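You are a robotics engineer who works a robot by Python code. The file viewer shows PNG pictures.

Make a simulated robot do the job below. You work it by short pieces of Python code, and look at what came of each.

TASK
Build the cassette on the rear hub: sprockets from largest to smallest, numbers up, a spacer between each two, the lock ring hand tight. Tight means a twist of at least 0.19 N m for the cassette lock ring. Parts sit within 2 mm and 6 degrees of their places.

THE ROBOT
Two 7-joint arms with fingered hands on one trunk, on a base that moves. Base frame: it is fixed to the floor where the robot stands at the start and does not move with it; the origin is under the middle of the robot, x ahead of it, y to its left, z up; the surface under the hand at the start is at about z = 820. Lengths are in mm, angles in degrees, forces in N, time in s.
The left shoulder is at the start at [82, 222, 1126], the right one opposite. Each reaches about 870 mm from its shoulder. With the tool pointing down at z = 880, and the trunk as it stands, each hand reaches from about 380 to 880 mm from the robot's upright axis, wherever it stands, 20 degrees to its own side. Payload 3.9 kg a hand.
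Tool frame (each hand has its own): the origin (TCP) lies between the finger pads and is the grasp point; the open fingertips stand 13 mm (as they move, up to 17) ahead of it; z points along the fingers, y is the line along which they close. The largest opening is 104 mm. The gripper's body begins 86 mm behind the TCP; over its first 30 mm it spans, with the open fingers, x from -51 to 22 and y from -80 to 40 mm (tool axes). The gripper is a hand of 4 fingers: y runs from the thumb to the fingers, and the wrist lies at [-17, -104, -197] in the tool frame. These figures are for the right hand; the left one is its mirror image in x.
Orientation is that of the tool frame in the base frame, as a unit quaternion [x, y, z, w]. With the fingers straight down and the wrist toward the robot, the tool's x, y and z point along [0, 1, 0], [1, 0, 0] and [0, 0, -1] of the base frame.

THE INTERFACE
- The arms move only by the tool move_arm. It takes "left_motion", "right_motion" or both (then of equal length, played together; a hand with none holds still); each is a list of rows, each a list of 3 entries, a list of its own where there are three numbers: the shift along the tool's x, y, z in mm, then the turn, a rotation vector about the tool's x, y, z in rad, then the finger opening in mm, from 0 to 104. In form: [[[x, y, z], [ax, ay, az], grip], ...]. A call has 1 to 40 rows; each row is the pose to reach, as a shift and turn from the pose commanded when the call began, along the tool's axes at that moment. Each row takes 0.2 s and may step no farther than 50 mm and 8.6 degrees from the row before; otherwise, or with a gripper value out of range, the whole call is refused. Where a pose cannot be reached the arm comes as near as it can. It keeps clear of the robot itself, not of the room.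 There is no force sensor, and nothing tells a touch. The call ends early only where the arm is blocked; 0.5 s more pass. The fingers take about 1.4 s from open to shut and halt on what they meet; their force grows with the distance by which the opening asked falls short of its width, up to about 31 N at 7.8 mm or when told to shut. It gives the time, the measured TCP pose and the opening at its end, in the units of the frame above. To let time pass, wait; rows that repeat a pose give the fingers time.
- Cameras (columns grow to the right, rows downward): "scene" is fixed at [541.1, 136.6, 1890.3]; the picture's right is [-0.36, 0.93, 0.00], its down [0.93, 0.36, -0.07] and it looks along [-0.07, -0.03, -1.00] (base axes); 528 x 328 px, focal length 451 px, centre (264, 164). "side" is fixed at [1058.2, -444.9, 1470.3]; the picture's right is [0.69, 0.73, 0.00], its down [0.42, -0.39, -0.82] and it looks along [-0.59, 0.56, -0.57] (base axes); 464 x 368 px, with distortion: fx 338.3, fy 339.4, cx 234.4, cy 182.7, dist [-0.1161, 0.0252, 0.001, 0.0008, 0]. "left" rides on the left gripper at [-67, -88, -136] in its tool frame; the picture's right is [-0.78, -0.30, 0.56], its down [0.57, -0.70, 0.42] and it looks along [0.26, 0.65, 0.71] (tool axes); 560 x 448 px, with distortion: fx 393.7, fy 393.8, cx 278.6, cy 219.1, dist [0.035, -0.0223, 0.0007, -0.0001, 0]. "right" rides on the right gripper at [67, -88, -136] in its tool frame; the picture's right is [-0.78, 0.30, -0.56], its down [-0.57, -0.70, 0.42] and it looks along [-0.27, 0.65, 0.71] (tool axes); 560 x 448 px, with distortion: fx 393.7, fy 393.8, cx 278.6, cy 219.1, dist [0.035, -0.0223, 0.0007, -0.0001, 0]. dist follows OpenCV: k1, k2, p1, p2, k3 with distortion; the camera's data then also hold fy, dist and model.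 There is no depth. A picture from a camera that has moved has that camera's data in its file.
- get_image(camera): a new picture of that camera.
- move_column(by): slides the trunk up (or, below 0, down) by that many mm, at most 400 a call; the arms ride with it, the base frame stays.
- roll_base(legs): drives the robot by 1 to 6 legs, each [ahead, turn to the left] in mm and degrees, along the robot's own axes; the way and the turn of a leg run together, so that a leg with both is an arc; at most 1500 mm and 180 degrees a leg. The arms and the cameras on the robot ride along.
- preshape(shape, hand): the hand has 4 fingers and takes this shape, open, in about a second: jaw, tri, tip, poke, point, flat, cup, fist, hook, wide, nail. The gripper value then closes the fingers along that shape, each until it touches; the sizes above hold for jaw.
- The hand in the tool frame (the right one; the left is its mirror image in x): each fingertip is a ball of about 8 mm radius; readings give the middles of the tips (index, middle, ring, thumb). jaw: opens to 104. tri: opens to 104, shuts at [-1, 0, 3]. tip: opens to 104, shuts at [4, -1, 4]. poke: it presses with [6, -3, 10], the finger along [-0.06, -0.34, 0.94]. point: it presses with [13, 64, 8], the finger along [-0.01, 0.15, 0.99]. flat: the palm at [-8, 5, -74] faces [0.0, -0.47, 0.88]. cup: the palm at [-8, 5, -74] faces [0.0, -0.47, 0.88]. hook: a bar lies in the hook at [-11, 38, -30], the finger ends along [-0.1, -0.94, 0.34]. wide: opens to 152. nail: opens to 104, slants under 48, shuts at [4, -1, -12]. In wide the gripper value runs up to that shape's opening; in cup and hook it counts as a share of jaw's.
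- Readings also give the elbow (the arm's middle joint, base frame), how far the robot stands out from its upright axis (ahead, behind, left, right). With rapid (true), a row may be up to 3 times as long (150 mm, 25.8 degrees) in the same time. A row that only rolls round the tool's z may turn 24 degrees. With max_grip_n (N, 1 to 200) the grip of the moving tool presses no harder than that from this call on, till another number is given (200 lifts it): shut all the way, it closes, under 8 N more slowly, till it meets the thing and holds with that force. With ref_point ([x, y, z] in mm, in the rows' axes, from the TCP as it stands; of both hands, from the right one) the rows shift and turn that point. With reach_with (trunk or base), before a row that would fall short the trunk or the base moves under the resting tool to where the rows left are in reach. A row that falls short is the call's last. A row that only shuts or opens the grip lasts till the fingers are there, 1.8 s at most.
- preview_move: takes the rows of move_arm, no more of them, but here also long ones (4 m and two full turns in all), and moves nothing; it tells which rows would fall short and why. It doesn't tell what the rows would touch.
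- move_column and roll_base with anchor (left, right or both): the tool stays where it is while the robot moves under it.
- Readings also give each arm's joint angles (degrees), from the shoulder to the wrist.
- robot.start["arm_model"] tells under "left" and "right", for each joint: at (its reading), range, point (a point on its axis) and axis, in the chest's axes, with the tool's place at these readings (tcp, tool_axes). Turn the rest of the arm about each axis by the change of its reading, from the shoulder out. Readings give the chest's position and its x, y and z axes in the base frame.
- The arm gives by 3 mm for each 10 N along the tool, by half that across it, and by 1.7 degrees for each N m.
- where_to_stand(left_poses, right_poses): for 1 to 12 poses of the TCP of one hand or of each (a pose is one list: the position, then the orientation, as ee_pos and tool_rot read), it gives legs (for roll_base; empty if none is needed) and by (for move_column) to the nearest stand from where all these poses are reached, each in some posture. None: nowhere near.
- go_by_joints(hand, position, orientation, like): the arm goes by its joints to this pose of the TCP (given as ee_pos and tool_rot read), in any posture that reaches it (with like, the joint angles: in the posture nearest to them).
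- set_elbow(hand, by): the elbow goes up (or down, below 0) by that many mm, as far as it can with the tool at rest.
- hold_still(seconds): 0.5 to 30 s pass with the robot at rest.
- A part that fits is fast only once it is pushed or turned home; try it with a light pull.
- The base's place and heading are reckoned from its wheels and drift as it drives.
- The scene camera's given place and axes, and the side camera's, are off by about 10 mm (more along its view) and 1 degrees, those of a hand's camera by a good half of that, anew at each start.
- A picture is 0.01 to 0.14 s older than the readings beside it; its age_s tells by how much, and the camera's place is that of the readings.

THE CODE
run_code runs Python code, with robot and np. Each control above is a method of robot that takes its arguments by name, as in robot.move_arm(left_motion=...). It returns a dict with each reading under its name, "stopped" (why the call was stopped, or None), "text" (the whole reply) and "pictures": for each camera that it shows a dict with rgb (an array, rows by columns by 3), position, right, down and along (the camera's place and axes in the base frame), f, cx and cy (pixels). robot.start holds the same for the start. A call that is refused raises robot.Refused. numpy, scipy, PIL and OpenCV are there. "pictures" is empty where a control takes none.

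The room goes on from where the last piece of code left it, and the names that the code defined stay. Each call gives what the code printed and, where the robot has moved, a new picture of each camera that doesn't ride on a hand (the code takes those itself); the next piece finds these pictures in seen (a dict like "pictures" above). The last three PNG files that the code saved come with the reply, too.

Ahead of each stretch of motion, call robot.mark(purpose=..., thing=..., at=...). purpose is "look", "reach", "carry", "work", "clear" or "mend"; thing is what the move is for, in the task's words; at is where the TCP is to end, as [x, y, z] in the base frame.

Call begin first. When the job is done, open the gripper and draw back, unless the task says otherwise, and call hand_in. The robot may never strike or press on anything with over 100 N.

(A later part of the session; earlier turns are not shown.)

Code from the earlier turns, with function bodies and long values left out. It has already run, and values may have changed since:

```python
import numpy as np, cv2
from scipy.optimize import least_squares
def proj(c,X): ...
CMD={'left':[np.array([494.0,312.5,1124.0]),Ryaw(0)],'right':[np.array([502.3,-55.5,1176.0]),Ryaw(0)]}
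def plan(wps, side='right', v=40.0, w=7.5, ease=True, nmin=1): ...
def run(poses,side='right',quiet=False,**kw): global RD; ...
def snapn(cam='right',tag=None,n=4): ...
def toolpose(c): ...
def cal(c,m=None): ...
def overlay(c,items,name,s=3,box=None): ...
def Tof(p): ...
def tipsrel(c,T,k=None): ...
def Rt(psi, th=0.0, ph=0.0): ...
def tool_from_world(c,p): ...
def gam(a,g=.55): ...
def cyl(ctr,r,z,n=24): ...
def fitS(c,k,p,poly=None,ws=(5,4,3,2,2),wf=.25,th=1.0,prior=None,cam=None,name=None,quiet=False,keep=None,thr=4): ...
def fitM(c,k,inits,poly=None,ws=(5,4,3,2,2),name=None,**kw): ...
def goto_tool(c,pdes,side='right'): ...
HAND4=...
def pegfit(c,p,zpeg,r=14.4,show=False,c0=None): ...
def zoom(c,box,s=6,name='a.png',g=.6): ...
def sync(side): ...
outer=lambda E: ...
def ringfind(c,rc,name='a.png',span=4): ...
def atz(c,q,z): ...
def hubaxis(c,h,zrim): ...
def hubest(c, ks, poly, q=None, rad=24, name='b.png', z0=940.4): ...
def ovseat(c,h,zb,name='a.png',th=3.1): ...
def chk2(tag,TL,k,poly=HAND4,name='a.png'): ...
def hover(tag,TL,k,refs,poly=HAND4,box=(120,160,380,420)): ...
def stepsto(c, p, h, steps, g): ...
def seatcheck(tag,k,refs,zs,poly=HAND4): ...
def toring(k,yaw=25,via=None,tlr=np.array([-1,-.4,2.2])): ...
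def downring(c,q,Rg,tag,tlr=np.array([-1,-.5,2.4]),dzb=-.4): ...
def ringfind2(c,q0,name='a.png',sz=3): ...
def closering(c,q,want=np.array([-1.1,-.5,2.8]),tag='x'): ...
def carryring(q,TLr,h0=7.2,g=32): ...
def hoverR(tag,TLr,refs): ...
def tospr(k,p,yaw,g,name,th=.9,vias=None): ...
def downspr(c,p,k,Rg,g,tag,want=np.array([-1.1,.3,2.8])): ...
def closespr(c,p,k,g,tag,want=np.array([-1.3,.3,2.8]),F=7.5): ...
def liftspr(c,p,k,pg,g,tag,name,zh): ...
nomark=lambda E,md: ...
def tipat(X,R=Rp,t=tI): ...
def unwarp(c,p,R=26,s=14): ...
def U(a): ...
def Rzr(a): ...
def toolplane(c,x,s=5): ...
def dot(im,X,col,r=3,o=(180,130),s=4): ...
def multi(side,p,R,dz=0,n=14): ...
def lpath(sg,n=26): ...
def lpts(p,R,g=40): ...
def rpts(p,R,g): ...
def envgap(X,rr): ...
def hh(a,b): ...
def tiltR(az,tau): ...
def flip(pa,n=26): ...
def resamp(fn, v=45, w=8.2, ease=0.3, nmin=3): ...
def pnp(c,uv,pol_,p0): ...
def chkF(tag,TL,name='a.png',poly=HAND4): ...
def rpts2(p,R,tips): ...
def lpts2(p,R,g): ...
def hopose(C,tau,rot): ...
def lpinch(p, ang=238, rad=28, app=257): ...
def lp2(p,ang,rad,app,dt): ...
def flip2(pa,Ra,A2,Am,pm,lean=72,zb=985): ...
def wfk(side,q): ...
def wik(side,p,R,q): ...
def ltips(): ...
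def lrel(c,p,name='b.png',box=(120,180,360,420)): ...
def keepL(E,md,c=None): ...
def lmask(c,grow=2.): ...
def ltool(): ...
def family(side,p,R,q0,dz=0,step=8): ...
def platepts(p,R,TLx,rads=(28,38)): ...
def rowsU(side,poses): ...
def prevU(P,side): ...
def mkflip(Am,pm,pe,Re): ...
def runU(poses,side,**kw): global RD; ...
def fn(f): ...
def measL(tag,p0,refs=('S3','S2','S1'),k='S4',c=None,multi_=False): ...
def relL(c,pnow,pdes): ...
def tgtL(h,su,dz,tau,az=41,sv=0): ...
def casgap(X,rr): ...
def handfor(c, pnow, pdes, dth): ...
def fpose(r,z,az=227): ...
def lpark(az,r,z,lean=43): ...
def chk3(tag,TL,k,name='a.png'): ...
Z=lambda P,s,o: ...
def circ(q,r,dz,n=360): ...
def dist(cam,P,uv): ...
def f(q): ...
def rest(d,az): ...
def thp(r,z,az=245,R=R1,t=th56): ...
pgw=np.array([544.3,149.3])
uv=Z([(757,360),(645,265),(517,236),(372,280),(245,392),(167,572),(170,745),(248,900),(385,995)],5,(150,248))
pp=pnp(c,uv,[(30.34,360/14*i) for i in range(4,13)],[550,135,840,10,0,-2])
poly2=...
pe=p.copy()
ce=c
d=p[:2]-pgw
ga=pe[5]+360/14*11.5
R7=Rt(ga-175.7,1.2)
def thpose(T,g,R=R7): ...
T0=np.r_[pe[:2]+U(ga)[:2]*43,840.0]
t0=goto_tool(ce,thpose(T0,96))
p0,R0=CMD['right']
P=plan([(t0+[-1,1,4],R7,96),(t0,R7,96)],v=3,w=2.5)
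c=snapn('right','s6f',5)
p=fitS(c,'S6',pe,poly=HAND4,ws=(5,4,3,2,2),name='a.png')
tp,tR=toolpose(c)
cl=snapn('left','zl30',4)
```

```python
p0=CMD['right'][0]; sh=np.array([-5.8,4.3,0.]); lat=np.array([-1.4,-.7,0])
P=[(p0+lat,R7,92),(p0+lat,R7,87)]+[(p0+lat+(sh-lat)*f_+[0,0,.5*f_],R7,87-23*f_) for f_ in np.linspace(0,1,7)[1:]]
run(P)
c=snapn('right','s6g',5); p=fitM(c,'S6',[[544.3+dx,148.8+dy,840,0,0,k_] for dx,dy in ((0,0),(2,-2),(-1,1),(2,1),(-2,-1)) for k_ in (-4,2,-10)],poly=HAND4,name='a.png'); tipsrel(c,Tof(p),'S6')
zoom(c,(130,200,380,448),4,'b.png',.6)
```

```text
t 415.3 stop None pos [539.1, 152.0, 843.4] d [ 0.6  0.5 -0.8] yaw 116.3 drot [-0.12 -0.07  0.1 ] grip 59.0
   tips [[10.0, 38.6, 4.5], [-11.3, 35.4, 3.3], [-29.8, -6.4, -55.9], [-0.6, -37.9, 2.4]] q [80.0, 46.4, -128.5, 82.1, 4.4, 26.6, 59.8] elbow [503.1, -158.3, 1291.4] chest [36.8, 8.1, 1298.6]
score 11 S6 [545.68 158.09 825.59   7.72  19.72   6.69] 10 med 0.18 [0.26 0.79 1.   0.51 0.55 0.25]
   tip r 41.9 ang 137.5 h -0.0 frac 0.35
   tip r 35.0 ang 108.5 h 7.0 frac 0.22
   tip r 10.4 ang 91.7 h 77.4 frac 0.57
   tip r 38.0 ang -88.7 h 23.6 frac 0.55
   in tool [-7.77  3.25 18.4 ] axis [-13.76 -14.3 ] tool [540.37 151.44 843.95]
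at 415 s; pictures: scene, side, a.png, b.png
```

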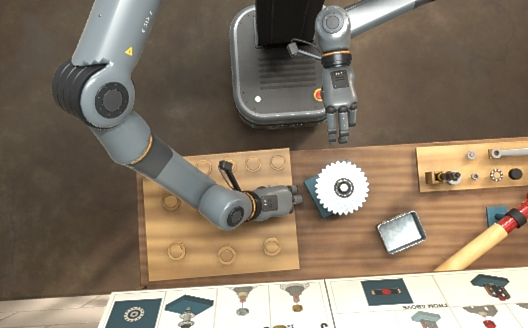

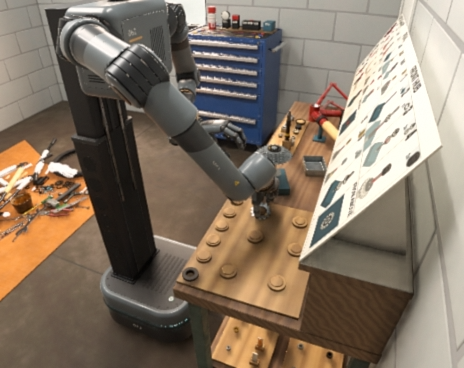

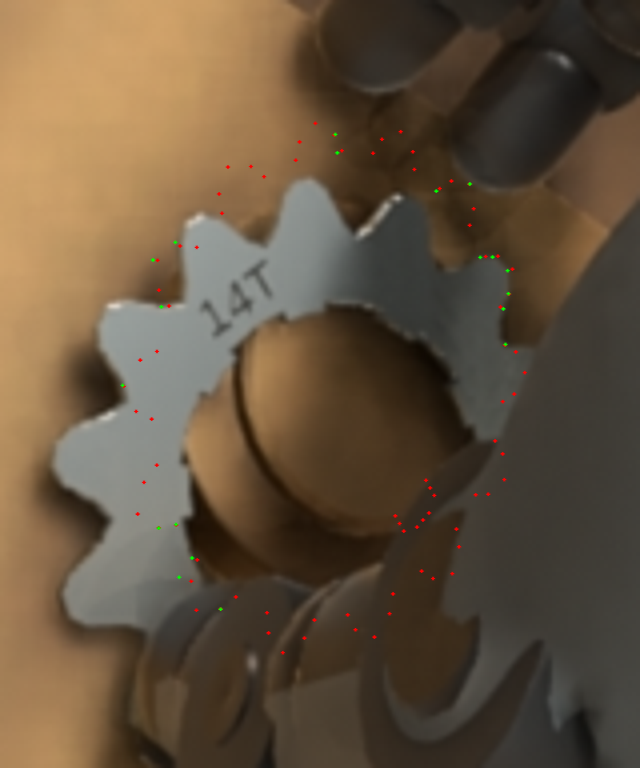

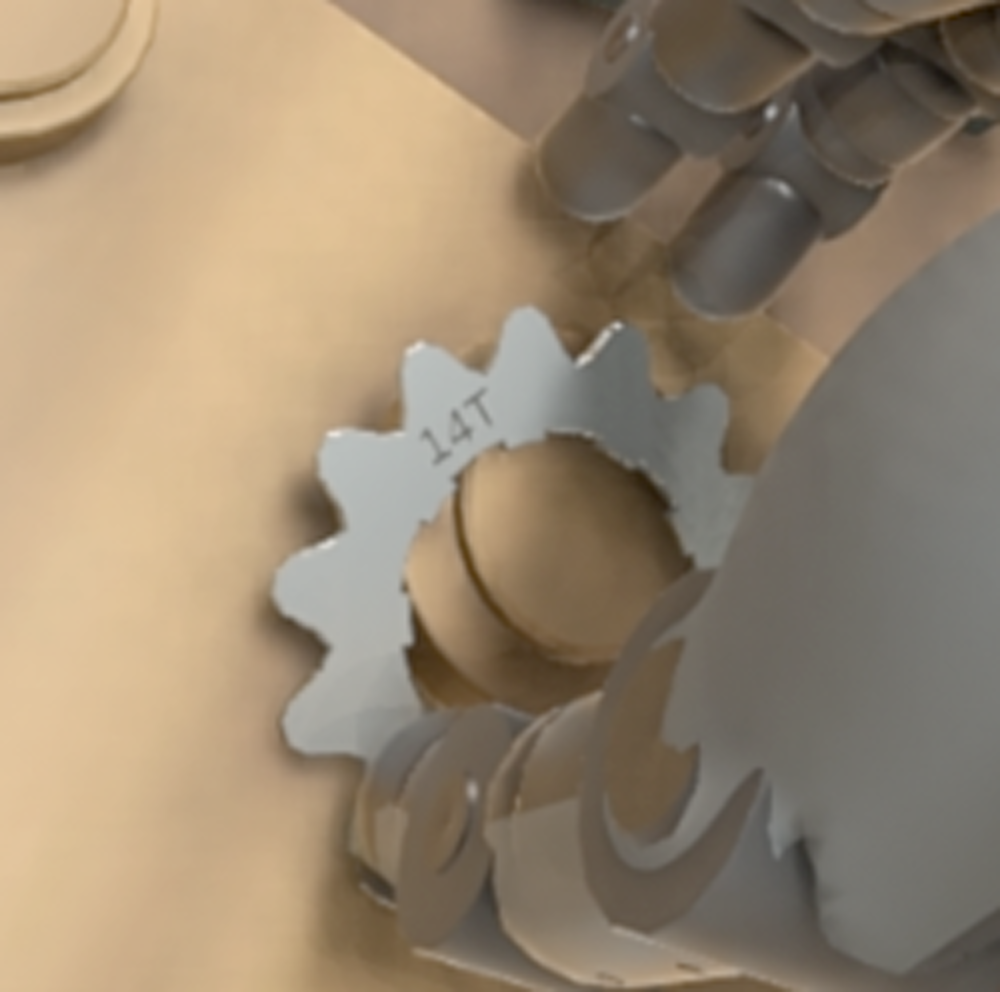

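```python
uv=Z([(715,388),(622,325),(527,307),(415,345),(325,443),(275,592),(287,735)],4,(130,200))
pp=pnp(c,uv,[(30.34,360/14*i) for i in range(4,11)],[548,142,840,10,5,-2])
p=fitS(c,'S6',pp,poly=poly2,ws=(3,2,2),name='a.png'); tipsrel(c,Tof(p),'S6')
cc=dict(c); cc['rgb']=gam(c['rgb'],.5); cm=cal(c); overlay(cc,[(proj(cm,cyl(pgw,14.4,840.7,48)),(255,0,0)),(proj(cm,cyl(pgw,21,838.2,48)),(0,255,0))],'b.png',7,(200,270,320,390))
cl=snapn('left','zl31',4); zoom(cl,(440,120,560,260),7,'c.png',.6)
```

```text
pnp [549.3 139.7 839.5  12.2  12.    0.4] rms 0.71
S6 [549.76 139.57 841.16  12.18   5.5   -1.22] 16 med 0.16 [0.08 0.27 0.37 0.39 0.67 0.19]
   tip r 53.5 ang 131.9 h -13.1 frac 0.13
   tip r 49.6 ang 108.2 h -11.5 frac 0.21
   tip r 34.2 ang 64.7 h 55.0 frac 0.52
   tip r 22.6 ang -68.8 h 5.0 frac 0.33
   in tool [ -3.14 -14.85   2.5 ] axis [  0.64 -12.16] tool [540.37 151.44 843.95]
at 415 s; pictures: a.png, b.png, c.png
```

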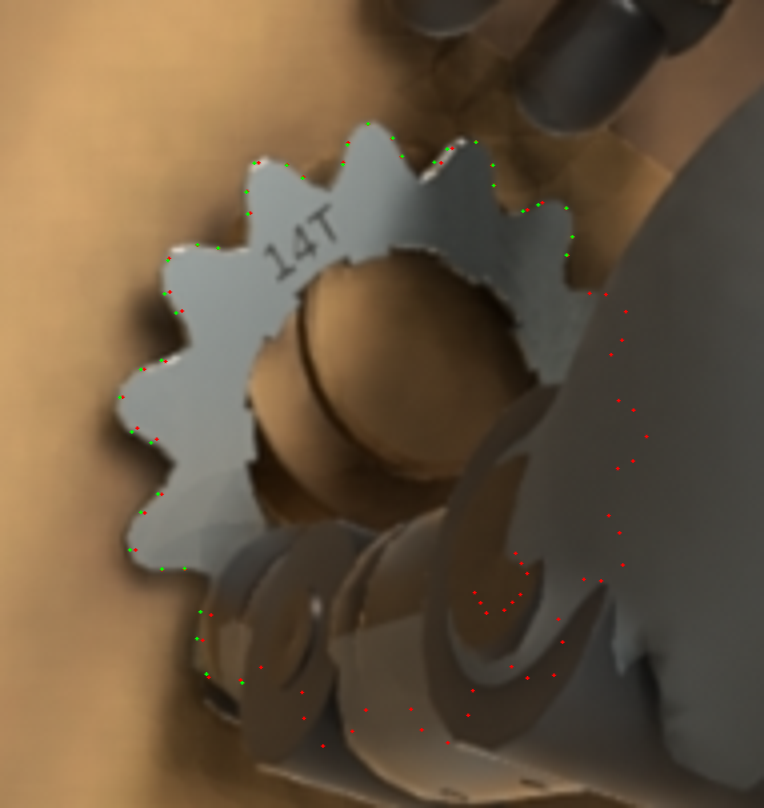

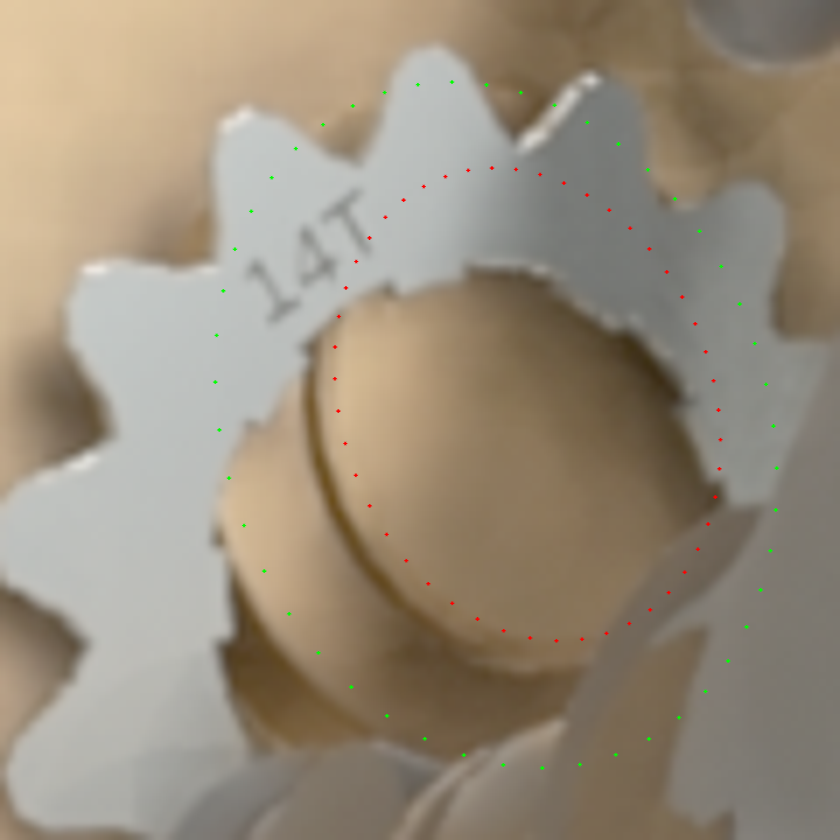

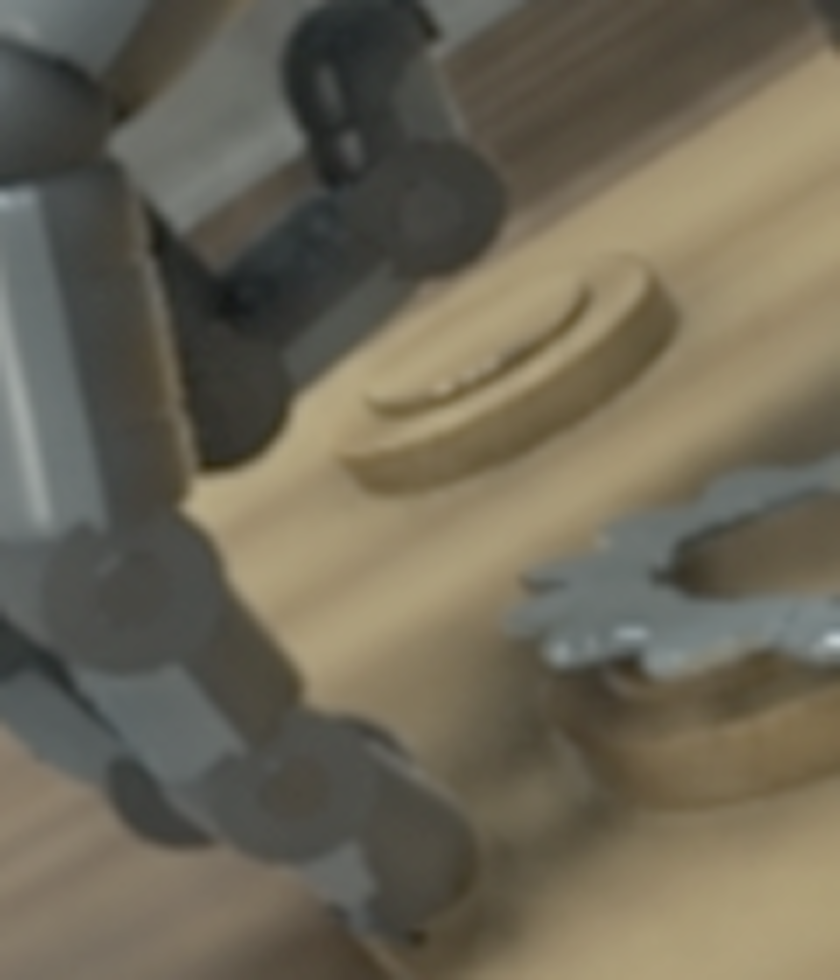

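```python
cg=c; pg_=p.copy(); p0,R0=CMD['right']
R8=Rt(118,2.5)
def thpose(T,g,R): return np.array(T)-R@np.array([0.2,-(g/2+8.6),2.9])
# heights: ball centre 8 + 1.5 over the peg top; the peg top reads 840.7 when the tool reads cmd-0.6
off=np.r_[(cg['cmd']['right'][0]-toolpose(cg)[0])[:2],.6]
t1=thpose(np.r_[pg_[:2]+U(123)[:2]*5,840.7+9.5],28,R8)+off
print(p0,t1)
P=plan([(p0+[0,0,11],R7,64),(t1+[1,-2,3],R8,30),(t1,R8,28)],v=4.5,w=2); print(len(P))
T=Tof(pg_)
for p_,R_,g_ in P:
    o=[]
    for a in ([0.2,-(g_/2+8.6),2.9],[9,g_/2+7.4,4.2],[-11,g_/2+7.4,4.]):
        l=T[1].T@(p_-off+R_@np.array(a)-T[0]); o.append((round(np.hypot(*l[:2])),round(l[2],1)))
    print(o,round(g_))
```

```text
[538.46401475 151.54453724 844.18346553] [534.76793102 163.79102078 854.683038  ]
8
[(25, np.float64(7.2)), (55, np.float64(-10.8)), (54, np.float64(-10.8))] 64
[(24, np.float64(10.4)), (55, np.float64(-7.6)), (55, np.float64(-7.6))] 64
[(23, np.float64(13.9)), (56, np.float64(-4.1)), (55, np.float64(-4.1))] 64
[(21, np.float64(15.6)), (56, np.float64(-1.8)), (55, np.float64(-1.8))] 62
[(8, np.float64(13.5)), (52, np.float64(0.5)), (52, np.float64(0.5))] 44
[(3, np.float64(11.5)), (50, np.float64(1.5)), (50, np.float64(1.4))] 31
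[(6, np.float64(9.9)), (51, np.float64(0.4)), (51, np.float64(0.3))] 29
[(7, np.float64(7.7)), (51, np.float64(-1.8)), (51, np.float64(-1.9))] 28
at 415 s; pictures: none, as the robot has not moved
```

```python
robot.mark(purpose='mend',thing='14T sprocket',at=[535,164,854])
run(P)
c=snapn('right','s6h',5); zoom(c,(130,200,380,448),4,'b.png',.6)
poly3=np.array([[560,180],[430,120],[350,120],[290,160],[258,225],[262,278],[290,282],[296,300],[312,305],[308,334],[284,340],[238,345],[224,365],[225,400],[240,414],[290,430],[300,448],[560,448]],float)
p=fitS(c,'S6',pg_,poly=poly3,ws=(6,4,3,2,2),name='a.png'); tipsrel(c,Tof(p),'S6')
tp,tR=toolpose(c); print([(tp+tR@np.array(x)).round(1) for x in c['rd']['right_fingertips']])
```

```text
t 417.5 stop None pos [533.8, 164.0, 854.5] d [-1.   0.2 -0.2] yaw 117.9 drot [-0.01 -0.03 -0.09] grip 27.4
   tips [[8.5, 21.9, 3.6], [-11.3, 21.5, 4.5], [-29.9, -7.0, -54.0], [-0.3, -23.4, 3.1]] q [80.6, 45.9, -127.6, 82.3, 4.3, 27.8, 59.8] elbow [502.8, -152.4, 1294.3] chest [36.8, 8.3, 1298.6]
S6 [549.36 140.8  840.02  13.06   8.76  -0.45] 22 med 0.13 [0.08 0.16 0.26 0.38 0.25 0.12]
   tip r 52.2 ang 129.5 h -2.1 frac 0.04
   tip r 51.6 ang 107.5 h -2.4 frac 0.18
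   tip r 44.9 ang 82.0 h 61.5 frac 0.19
   tip r 7.3 ang 129.4 h 8.8 frac 0.04
   in tool [ -1.44 -28.43  13.35] axis [ -1.57 -12.91] tool [535.09 164.68 854.66]
[array([517.3, 180.2, 852.1]), array([534.9, 189.1, 851.1]), array([566. , 170.3, 908.3]), array([546.2, 144.3, 850.5])]
at 417 s; pictures: scene, side, b.png, a.png
```

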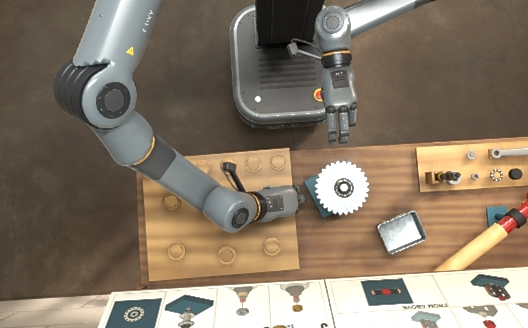

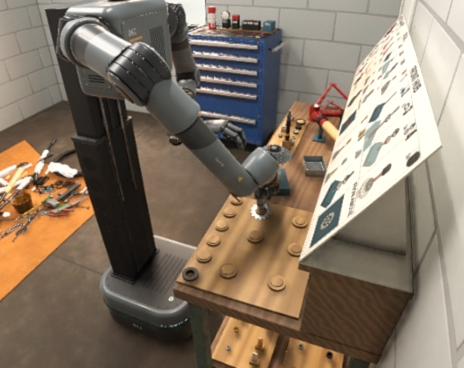

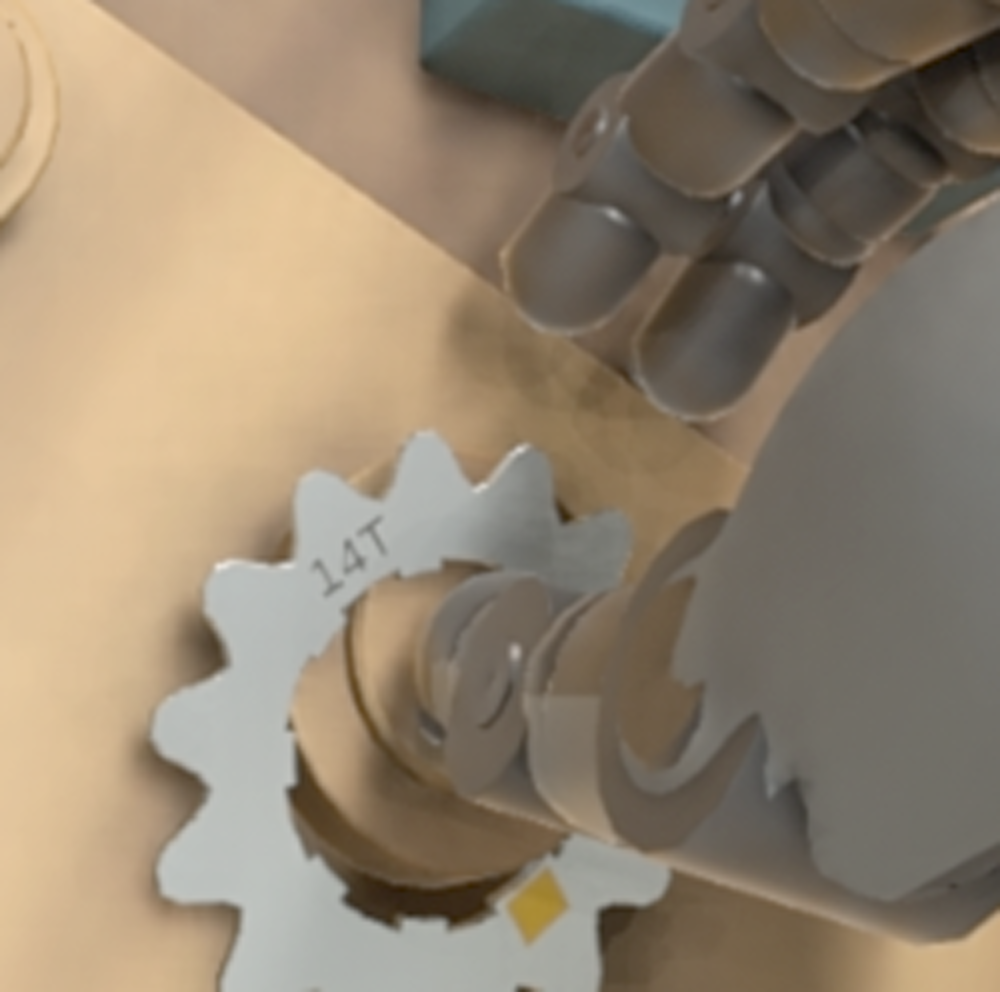

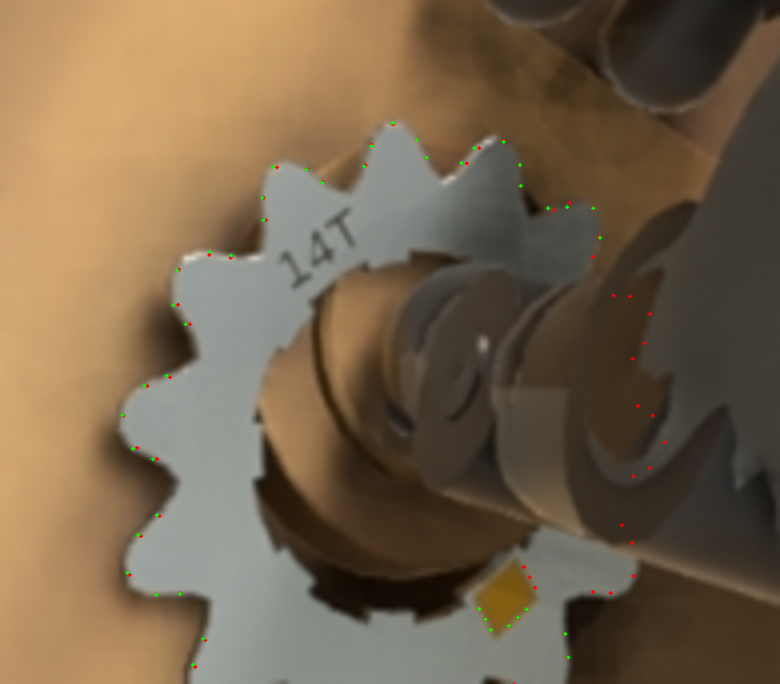

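```python
cm=cal(c)
# visible edges: peg top (inner side of the dark line) and riser top
ptop=Z([(358,620),(356,660),(368,710),(392,748)],4,(130,200)); rtop=Z([(296,725),(320,795),(365,850),(430,882),(490,878)],4,(130,200))
def fpg(v): return np.r_[dist(cm,cyl(v,14.4,v[2],360),ptop),dist(cm,cyl(v,v[3],v[2]-2.5,360),rtop),(v[2]-840.5)/1,(v[3]-21.5)/1]
s=least_squares(fpg,[543,149,840.5,21.5]); print(s.x.round(2),s.fun.round(1)); pk=s.x
cc=dict(c); cc['rgb']=gam(c['rgb'],.5); overlay(cc,[(proj(cm,cyl(pk,14.4,pk[2],48)),(255,0,0)),(proj(cm,cyl(pk,pk[3],pk[2]-2.5,48)),(0,255,0))],'b.png',7,(180,300,300,440))
d=p[:2]-pk[:2]; print(np.hypot(*d),np.degrees(np.arctan2(d[1],d[0])))
```

```text
[544.95 148.74 840.42  21.44] [ 0.1  0.2  0.1  0.7  1.3  0.4  1.1  0.7  1.1 -0.1 -0.1]
9.08418094491131 -60.9441981541161
at 417 s; pictures: b.png
```

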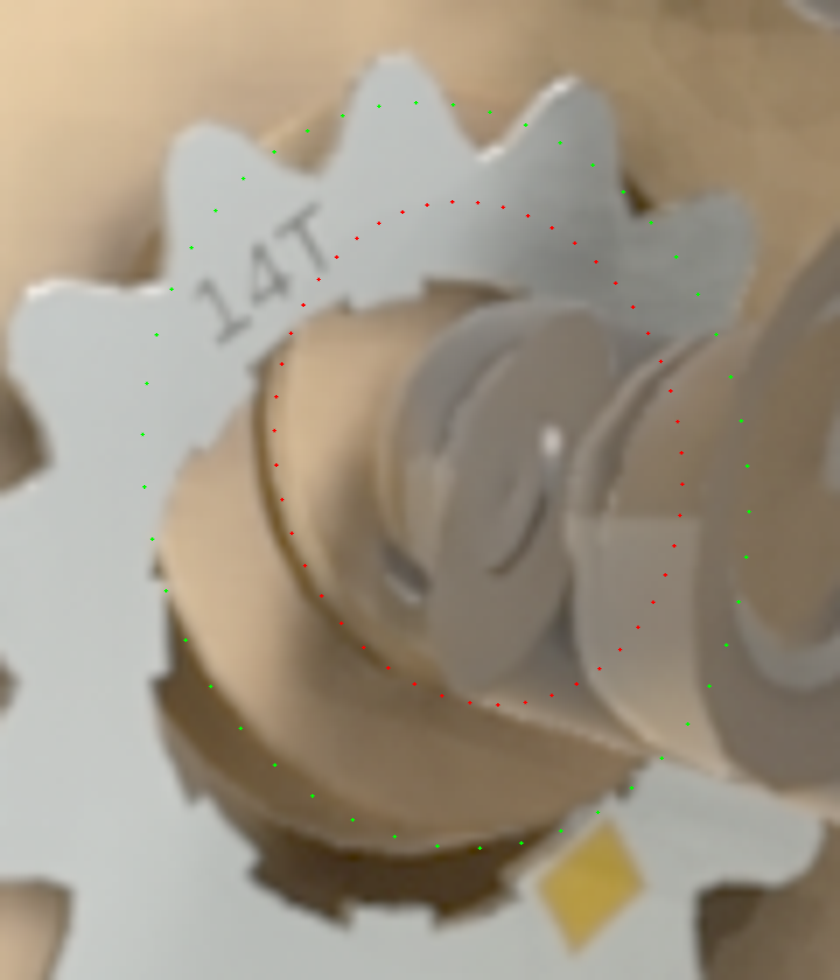

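```python
p0,R0=CMD['right']; sh=np.array([-7.6,15.3,0])
P=[(p0+[0,0,-1.7]+sh*f_,R0,28) for f_ in (.08,.25,.42,.58,.74,.88,1.)]
robot.mark(purpose='mend',thing='14T sprocket',at=[527,179,853])
run(P)
c=snapn('right','s6i',5); zoom(c,(130,200,380,448),4,'b.png',.6)
p=fitM(c,'S6',[[544.6+dx,149.3+dy,840,0,0,k_] for dx,dy in ((0,0),(2,-2),(-1,1),(2,1),(-2,-1)) for k_ in (-4,2,-10,8)],poly=poly3,name='a.png'); tipsrel(c,Tof(p),'S6')
cl=snapn('left','zl32',4); zoom(cl,(440,120,560,260),7,'c.png',.6)
```

```text
t 419.4 stop None pos [530.1, 178.3, 854.0] d [ 2.9 -0.8  1. ] yaw 117.7 drot [-0.21 -0.2  -0.35] grip 27.5
   tips [[9.3, 22.4, 3.9], [-11.3, 21.5, 4.5], [-29.9, -7.0, -54.0], [-0.3, -23.4, 3.1]] q [81.1, 43.8, -127.5, 81.7, 4.6, 26.6, 61.2] elbow [502.3, -141.7, 1291.5] chest [36.0, 8.5, 1299.6]
score 21 S6 [546.04 144.51 840.21   4.34   2.13  -3.8 ] 11 med 0.06 [0.14 0.7  1.29 0.94 0.53 0.26]
   tip r 62.0 ang 129.8 h 4.6 frac 0.05
   tip r 61.5 ang 110.6 h 4.0 frac 0.30
   tip r 46.0 ang 80.3 h 63.8 frac 0.13
   tip r 15.6 ang 119.0 h 7.5 frac 0.63
   in tool [  0.38 -38.65  11.29] axis [ 0.   -2.61] tool [528.59 178.48 852.99]
at 419 s; pictures: scene, side, b.png, a.png, c.png
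```

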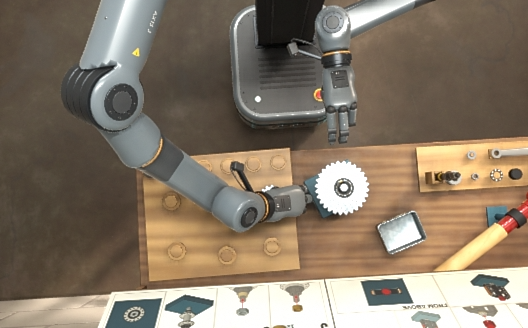

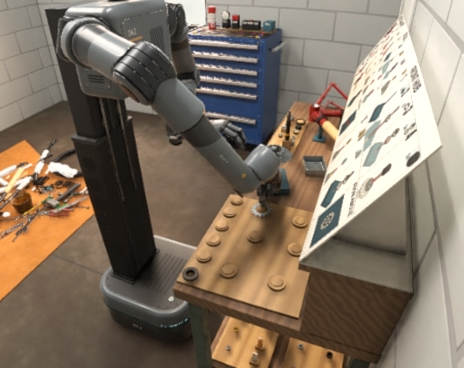

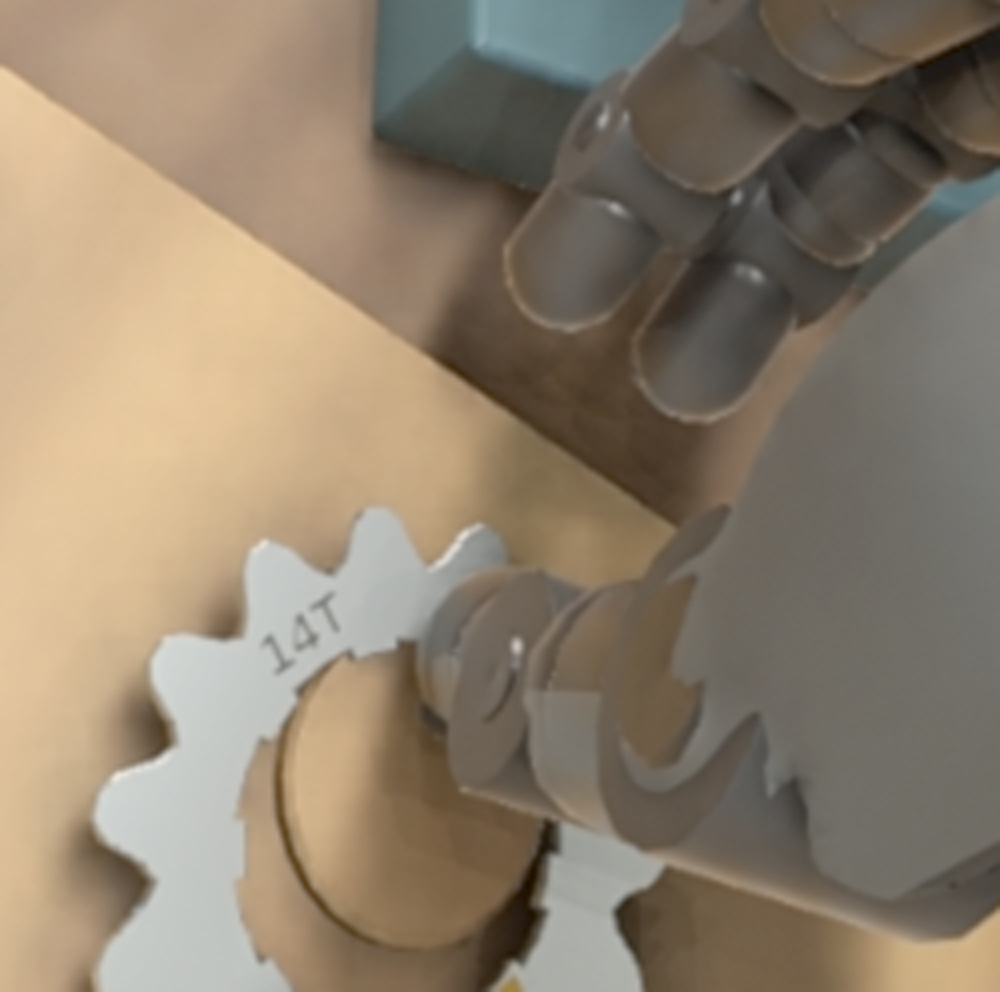

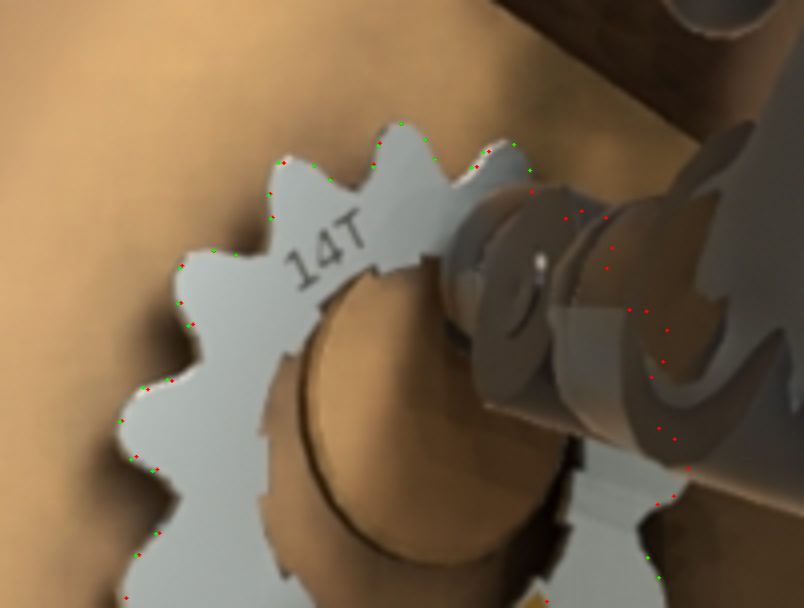

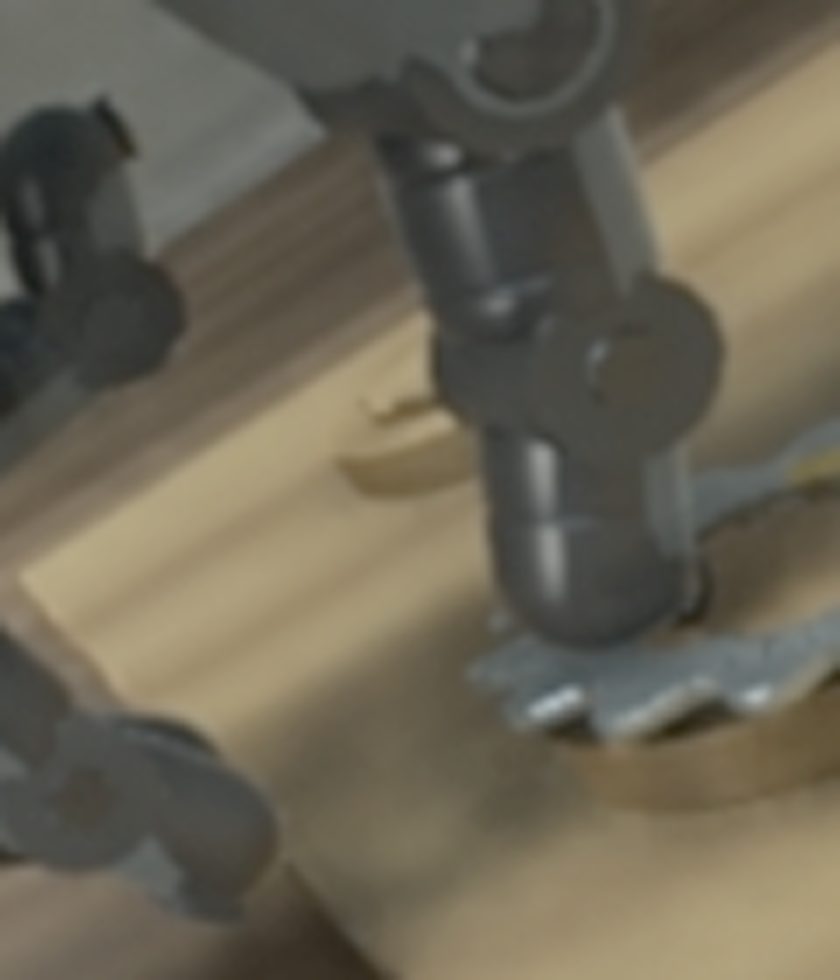

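```python
cm=cal(c); ptop=Z([(297,730),(290,785),(303,845),(335,900),(385,938),(440,945),(490,925),(525,880)],4,(130,200))
s=least_squares(lambda v:np.r_[dist(cm,cyl(v,14.4,v[2],360),ptop),(v[2]-840)/.5],[544,149,840.]); pk=s.x; d=p[:2]-pk[:2]; print(pk.round(2),s.fun.round(1),np.hypot(*d),np.degrees(np.arctan2(d[1],d[0])))
ga=p[5]+360/14*11.5; R9=Rt(ga-175.7,1.0); print(ga)
off=(c['cmd']['right'][0]-toolpose(c)[0]); print(off)
t2=np.r_[pk[:2],0]-R9@np.array([-2.4,-.5,0])+off; t2[2]=843.7
p0,R0=CMD['right']
P=plan([(p0+[0,0,4],R0,32),(t2+[-3,6,13.5],R9,66),(t2+[0,0,7],R9,72),(t2,R9,72)],v=6,w=2); print(len(P),t2)
T=Tof(p)
for p_,R_,g_ in P:
    o=[]
    for a in ([0.2,-(g_/2+8.6),2.9],[10,g_/2+7.4,4.2],[-11,g_/2+7.4,4.]):
        l=T[1].T@(p_-off+R_@np.array(a)-T[0]); o.append((round(np.hypot(*l[:2])),float(round(l[2],1))))
    print(o,round(g_))
```

```text
[543.74 149.12 840.06] [0.5 0.5 0.1 0.5 0.2 0.1 0.7 0.1 0.1] 5.153311747854932 -63.528188183128655
291.9108095811332
[-1.42329211  0.61588845 -0.00823463]
12 [539.94766734 149.12371727 843.7       ]
[(16, 10.4), (62, 7.2), (63, 7.4)] 30
[(14, 11.6), (64, 8.4), (64, 8.5)] 33
[(11, 12.0), (65, 8.4), (65, 8.6)] 37
[(4, 12.6), (64, 8.5), (64, 8.7)] 43
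[(6, 13.6), (62, 8.6), (62, 8.8)] 51
[(17, 14.7), (59, 8.8), (58, 9.0)] 59
[(26, 15.6), (56, 9.0), (55, 9.2)] 65
[(33, 14.6), (53, 7.6), (52, 7.8)] 69
[(38, 11.1), (51, 4.0), (50, 4.2)] 72
[(38, 8.2), (51, 1.0), (50, 1.2)] 72
[(39, 5.5), (51, -1.7), (50, -1.5)] 72
[(39, 3.1), (51, -4.1), (50, -3.9)] 72
at 419 s; pictures: none, as the robot has not moved
```

```python
robot.mark(purpose='mend',thing='14T sprocket',at=[540,149,843])
run(P)
c=snapn('right','s6j',5); p=fitS(c,'S6',p,poly=HAND4,ws=(5,4,3,2,2),name='a.png'); tipsrel(c,Tof(p),'S6')
tp,tR=toolpose(c); print([(tp+tR@np.array(x)).round(1) for x in c['rd']['right_fingertips']])
```

```text
t 422.1 stop None pos [539.2, 149.6, 842.8] d [-0.7  0.5 -0.9] yaw 116.5 drot [0.06 0.01 0.28] grip 69.0
   tips [[10.9, 42.6, 3.5], [-11.5, 42.8, 4.1], [-29.9, -7.0, -54.0], [0.6, -43.7, 2.6]] q [79.6, 46.5, -128.2, 81.8, 3.9, 26.9, 59.9] elbow [501.6, -160.1, 1285.7] chest [38.2, 8.2, 1298.5]
S6 [545.96 144.92 842.41   4.53   1.6   -3.61] 21 med 0.17 [0.07 0.3  0.39 0.32 0.49 0.12]
   tip r 50.9 ang 134.6 h -5.8 frac 0.24
   tip r 50.4 ang 109.0 h -6.6 frac 0.24
   tip r 29.0 ang 37.1 h 54.3 frac 0.44
   tip r 36.8 ang -63.3 h 0.5 frac 0.54
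   in tool [-1.66 -6.99  0.72] axis [ 0.6  -3.63] tool [541.35 150.42 843.27]
[array([512.5, 183.7, 840.6]), array([532.4, 193.9, 840. ]), array([571.7, 156.6, 897.1]), array([560.4, 111.1, 839.8])]
at 422 s; pictures: scene, side, a.png
```

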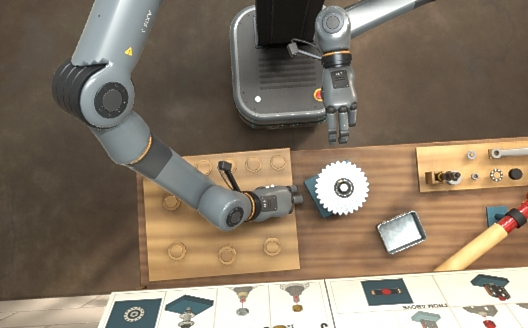

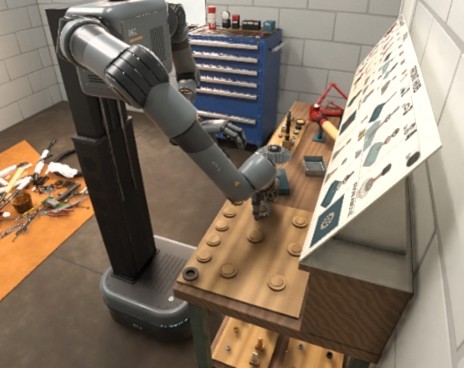

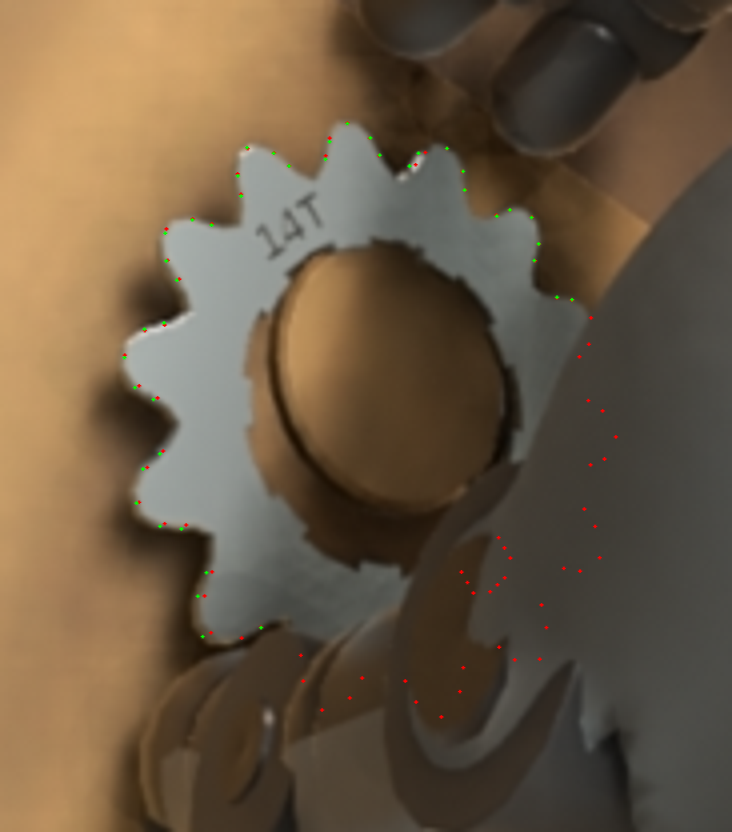

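```python
p0,R0=CMD['right']
run([(p0,R0,65),(p0,R0,61.5),(p0,R0,58)])
c=snapn('right','s6k',5); p=fitM(c,'S6',[[544+dx,149+dy,z_,0,0,-3.6] for dx,dy in ((0,0),(1,-2),(2,-4)) for z_ in (840,842)],poly=HAND4,name='a.png'); tipsrel(c,Tof(p),'S6')
print('peg rel plate',pegfit(c,p,p[2]+.3))
```

```text
t 423.2 stop None pos [540.5, 148.7, 843.5] d [ 0.6 -0.4 -0.2] yaw 116.5 drot [0.06 0.01 0.28] grip 58.0
   tips [[9.5, 36.5, 3.7], [-10.7, 37.4, 4.3], [-29.9, -7.1, -55.1], [0.9, -37.5, 3.0]] q [79.6, 46.6, -128.2, 81.8, 3.8, 26.9, 59.9] elbow [501.6, -160.1, 1285.7] chest [38.1, 8.1, 1298.5]
score 31 S6 [542.61 150.1  842.02  -0.68  -0.59  -4.91] 22 med 0.12 [0.07 0.3  0.38 0.29 0.39 0.1 ]
   tip r 39.0 ang 138.2 h -0.7 frac 0.38
   tip r 39.3 ang 108.3 h -1.3 frac 0.21
   tip r 29.6 ang 15.0 h 56.3 frac 0.59
   tip r 36.7 ang -62.8 h -2.7 frac 0.56
   in tool [-1.77 -0.81  1.61] axis [0.28 2.09] tool [540.68 150.   843.64]
peg rel plate [ 0.4  -1.25]
at 423 s; pictures: scene, side, a.png
```

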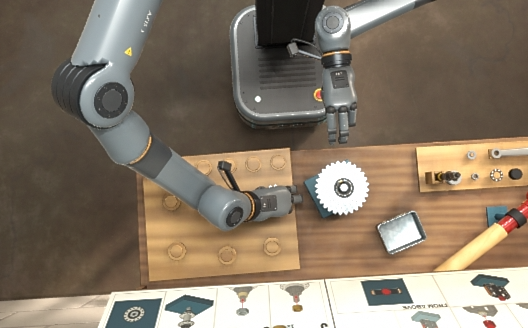

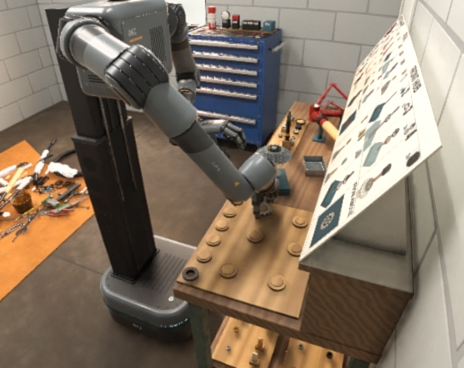

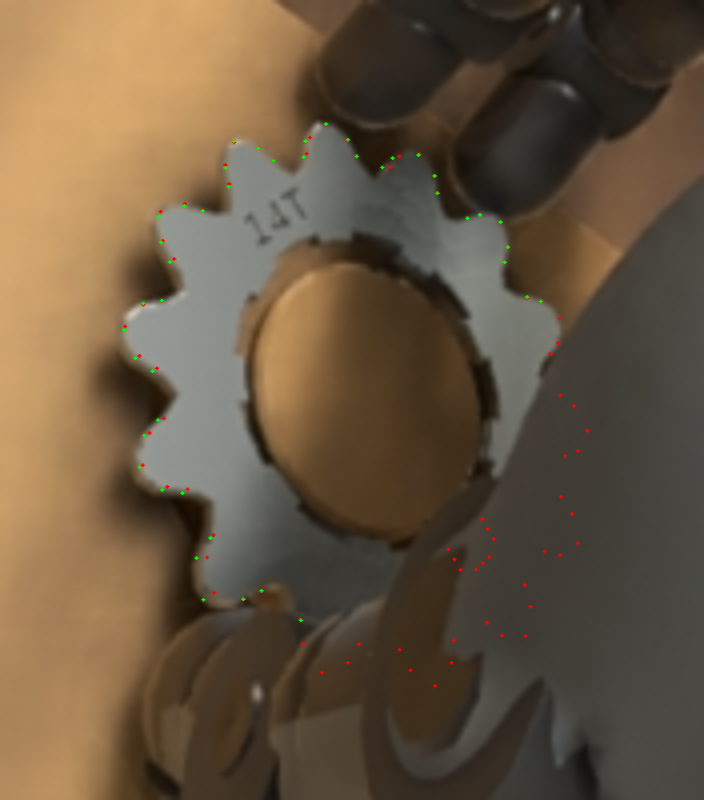

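```python
p0,R0=CMD['right']; t=p0+np.array([.35,-1.9,0])
robot.mark(purpose='reach',thing='14T sprocket',at=[540,147,843])
run([(t,R0,58),(t,R0,46)],max_grip_n=6.5)
c=snapn('right','s6l',5); p=fitS(c,'S6',p,poly=HAND4,ws=(5,4,3,2,2),name='a.png'); tipsrel(c,Tof(p),'S6')
pg=pegfit(c,p,p[2]+.3); print('peg rel plate',pg); TL=tool_from_world(c,p)
```

```text
t 424.5 stop None pos [541.8, 146.3, 843.4] d [ 1.5 -0.9 -0.3] yaw 116.5 drot [0.06 0.01 0.28] grip 52.4
   tips [[10.0, 33.3, 3.8], [-11.1, 35.1, 4.2], [-29.8, -7.0, -59.1], [-0.8, -34.7, 3.2]] q [79.5, 46.9, -128.2, 82.1, 3.7, 26.9, 59.8] elbow [503.3, -161.9, 1288.4] chest [37.9, 8.2, 1298.5]
S6 [541.88 148.7  841.35  -1.66  -1.25  -5.04] 20 med 0.13 [0.07 0.29 0.39 0.3  0.4  0.11]
   tip r 36.0 ang 140.7 h -0.8 frac 0.48
   tip r 37.0 ang 107.1 h -1.3 frac 0.17
   tip r 30.1 ang 12.7 h 59.4 frac 0.50
   tip r 33.9 ang -60.2 h -4.1 frac 0.66
   in tool [-1.8  -0.62  0.99] axis [0.49 3.24] tool [540.01 148.43 842.36]
peg rel plate [ 0.1 -0.8]
at 424 s; pictures: scene, side, a.png
```

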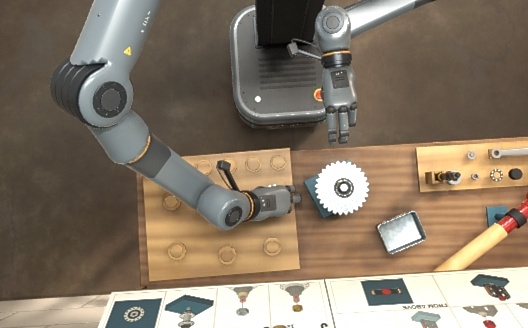

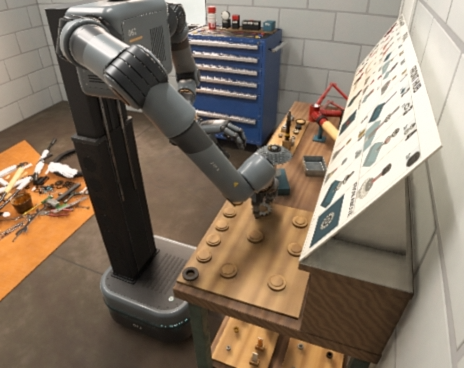

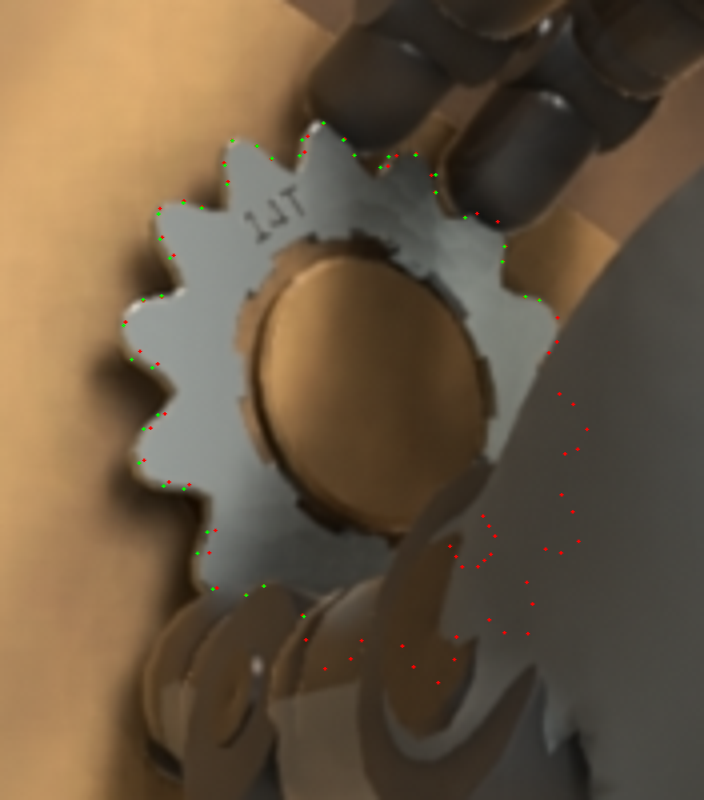

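```python
p0,R0=CMD['right']
robot.mark(purpose='carry',thing='14T sprocket',at=[471,281,972])
run([(p0+np.array(d),R0,46) for d in ([0,-.3,1.5],[0,-.5,4],[0,-.5,7])])
c,p,T2=chk3('s6m',TL,'S6')
```

```text
t 425.5 stop None pos [540.2, 145.3, 850.2] d [-0.1 -1.4 -0.5] yaw 116.5 drot [0.06 0.01 0.28] grip 47.8
   tips [[9.5, 29.7, 4.1], [-10.8, 34.1, 3.9], [-30.0, -5.0, -63.1], [0.4, -30.8, 3.0]] q [80.4, 47.7, -128.4, 83.2, 3.4, 26.8, 60.2] elbow [503.9, -161.8, 1294.2] chest [38.2, 8.2, 1298.5]
S6 [542.1  147.2  846.15  -8.44  -2.57  -6.79] 17 med 0.22 [0.07 0.56 0.73 0.37 0.37 0.15]
   tip r 31.2 ang 142.9 h 3.1 frac 0.56
   tip r 35.1 ang 107.0 h 4.6 frac 0.16
   tip r 32.0 ang 2.6 h 64.3 frac 0.10
   tip r 30.4 ang -58.8 h -5.9 frac 0.72
   in tool [-0.87  0.18  2.39] axis [-1.46  9.82] tool [541.43 146.6  848.53]
   drift [1.86 7.13]
at 426 s; pictures: scene, side, a.png
```

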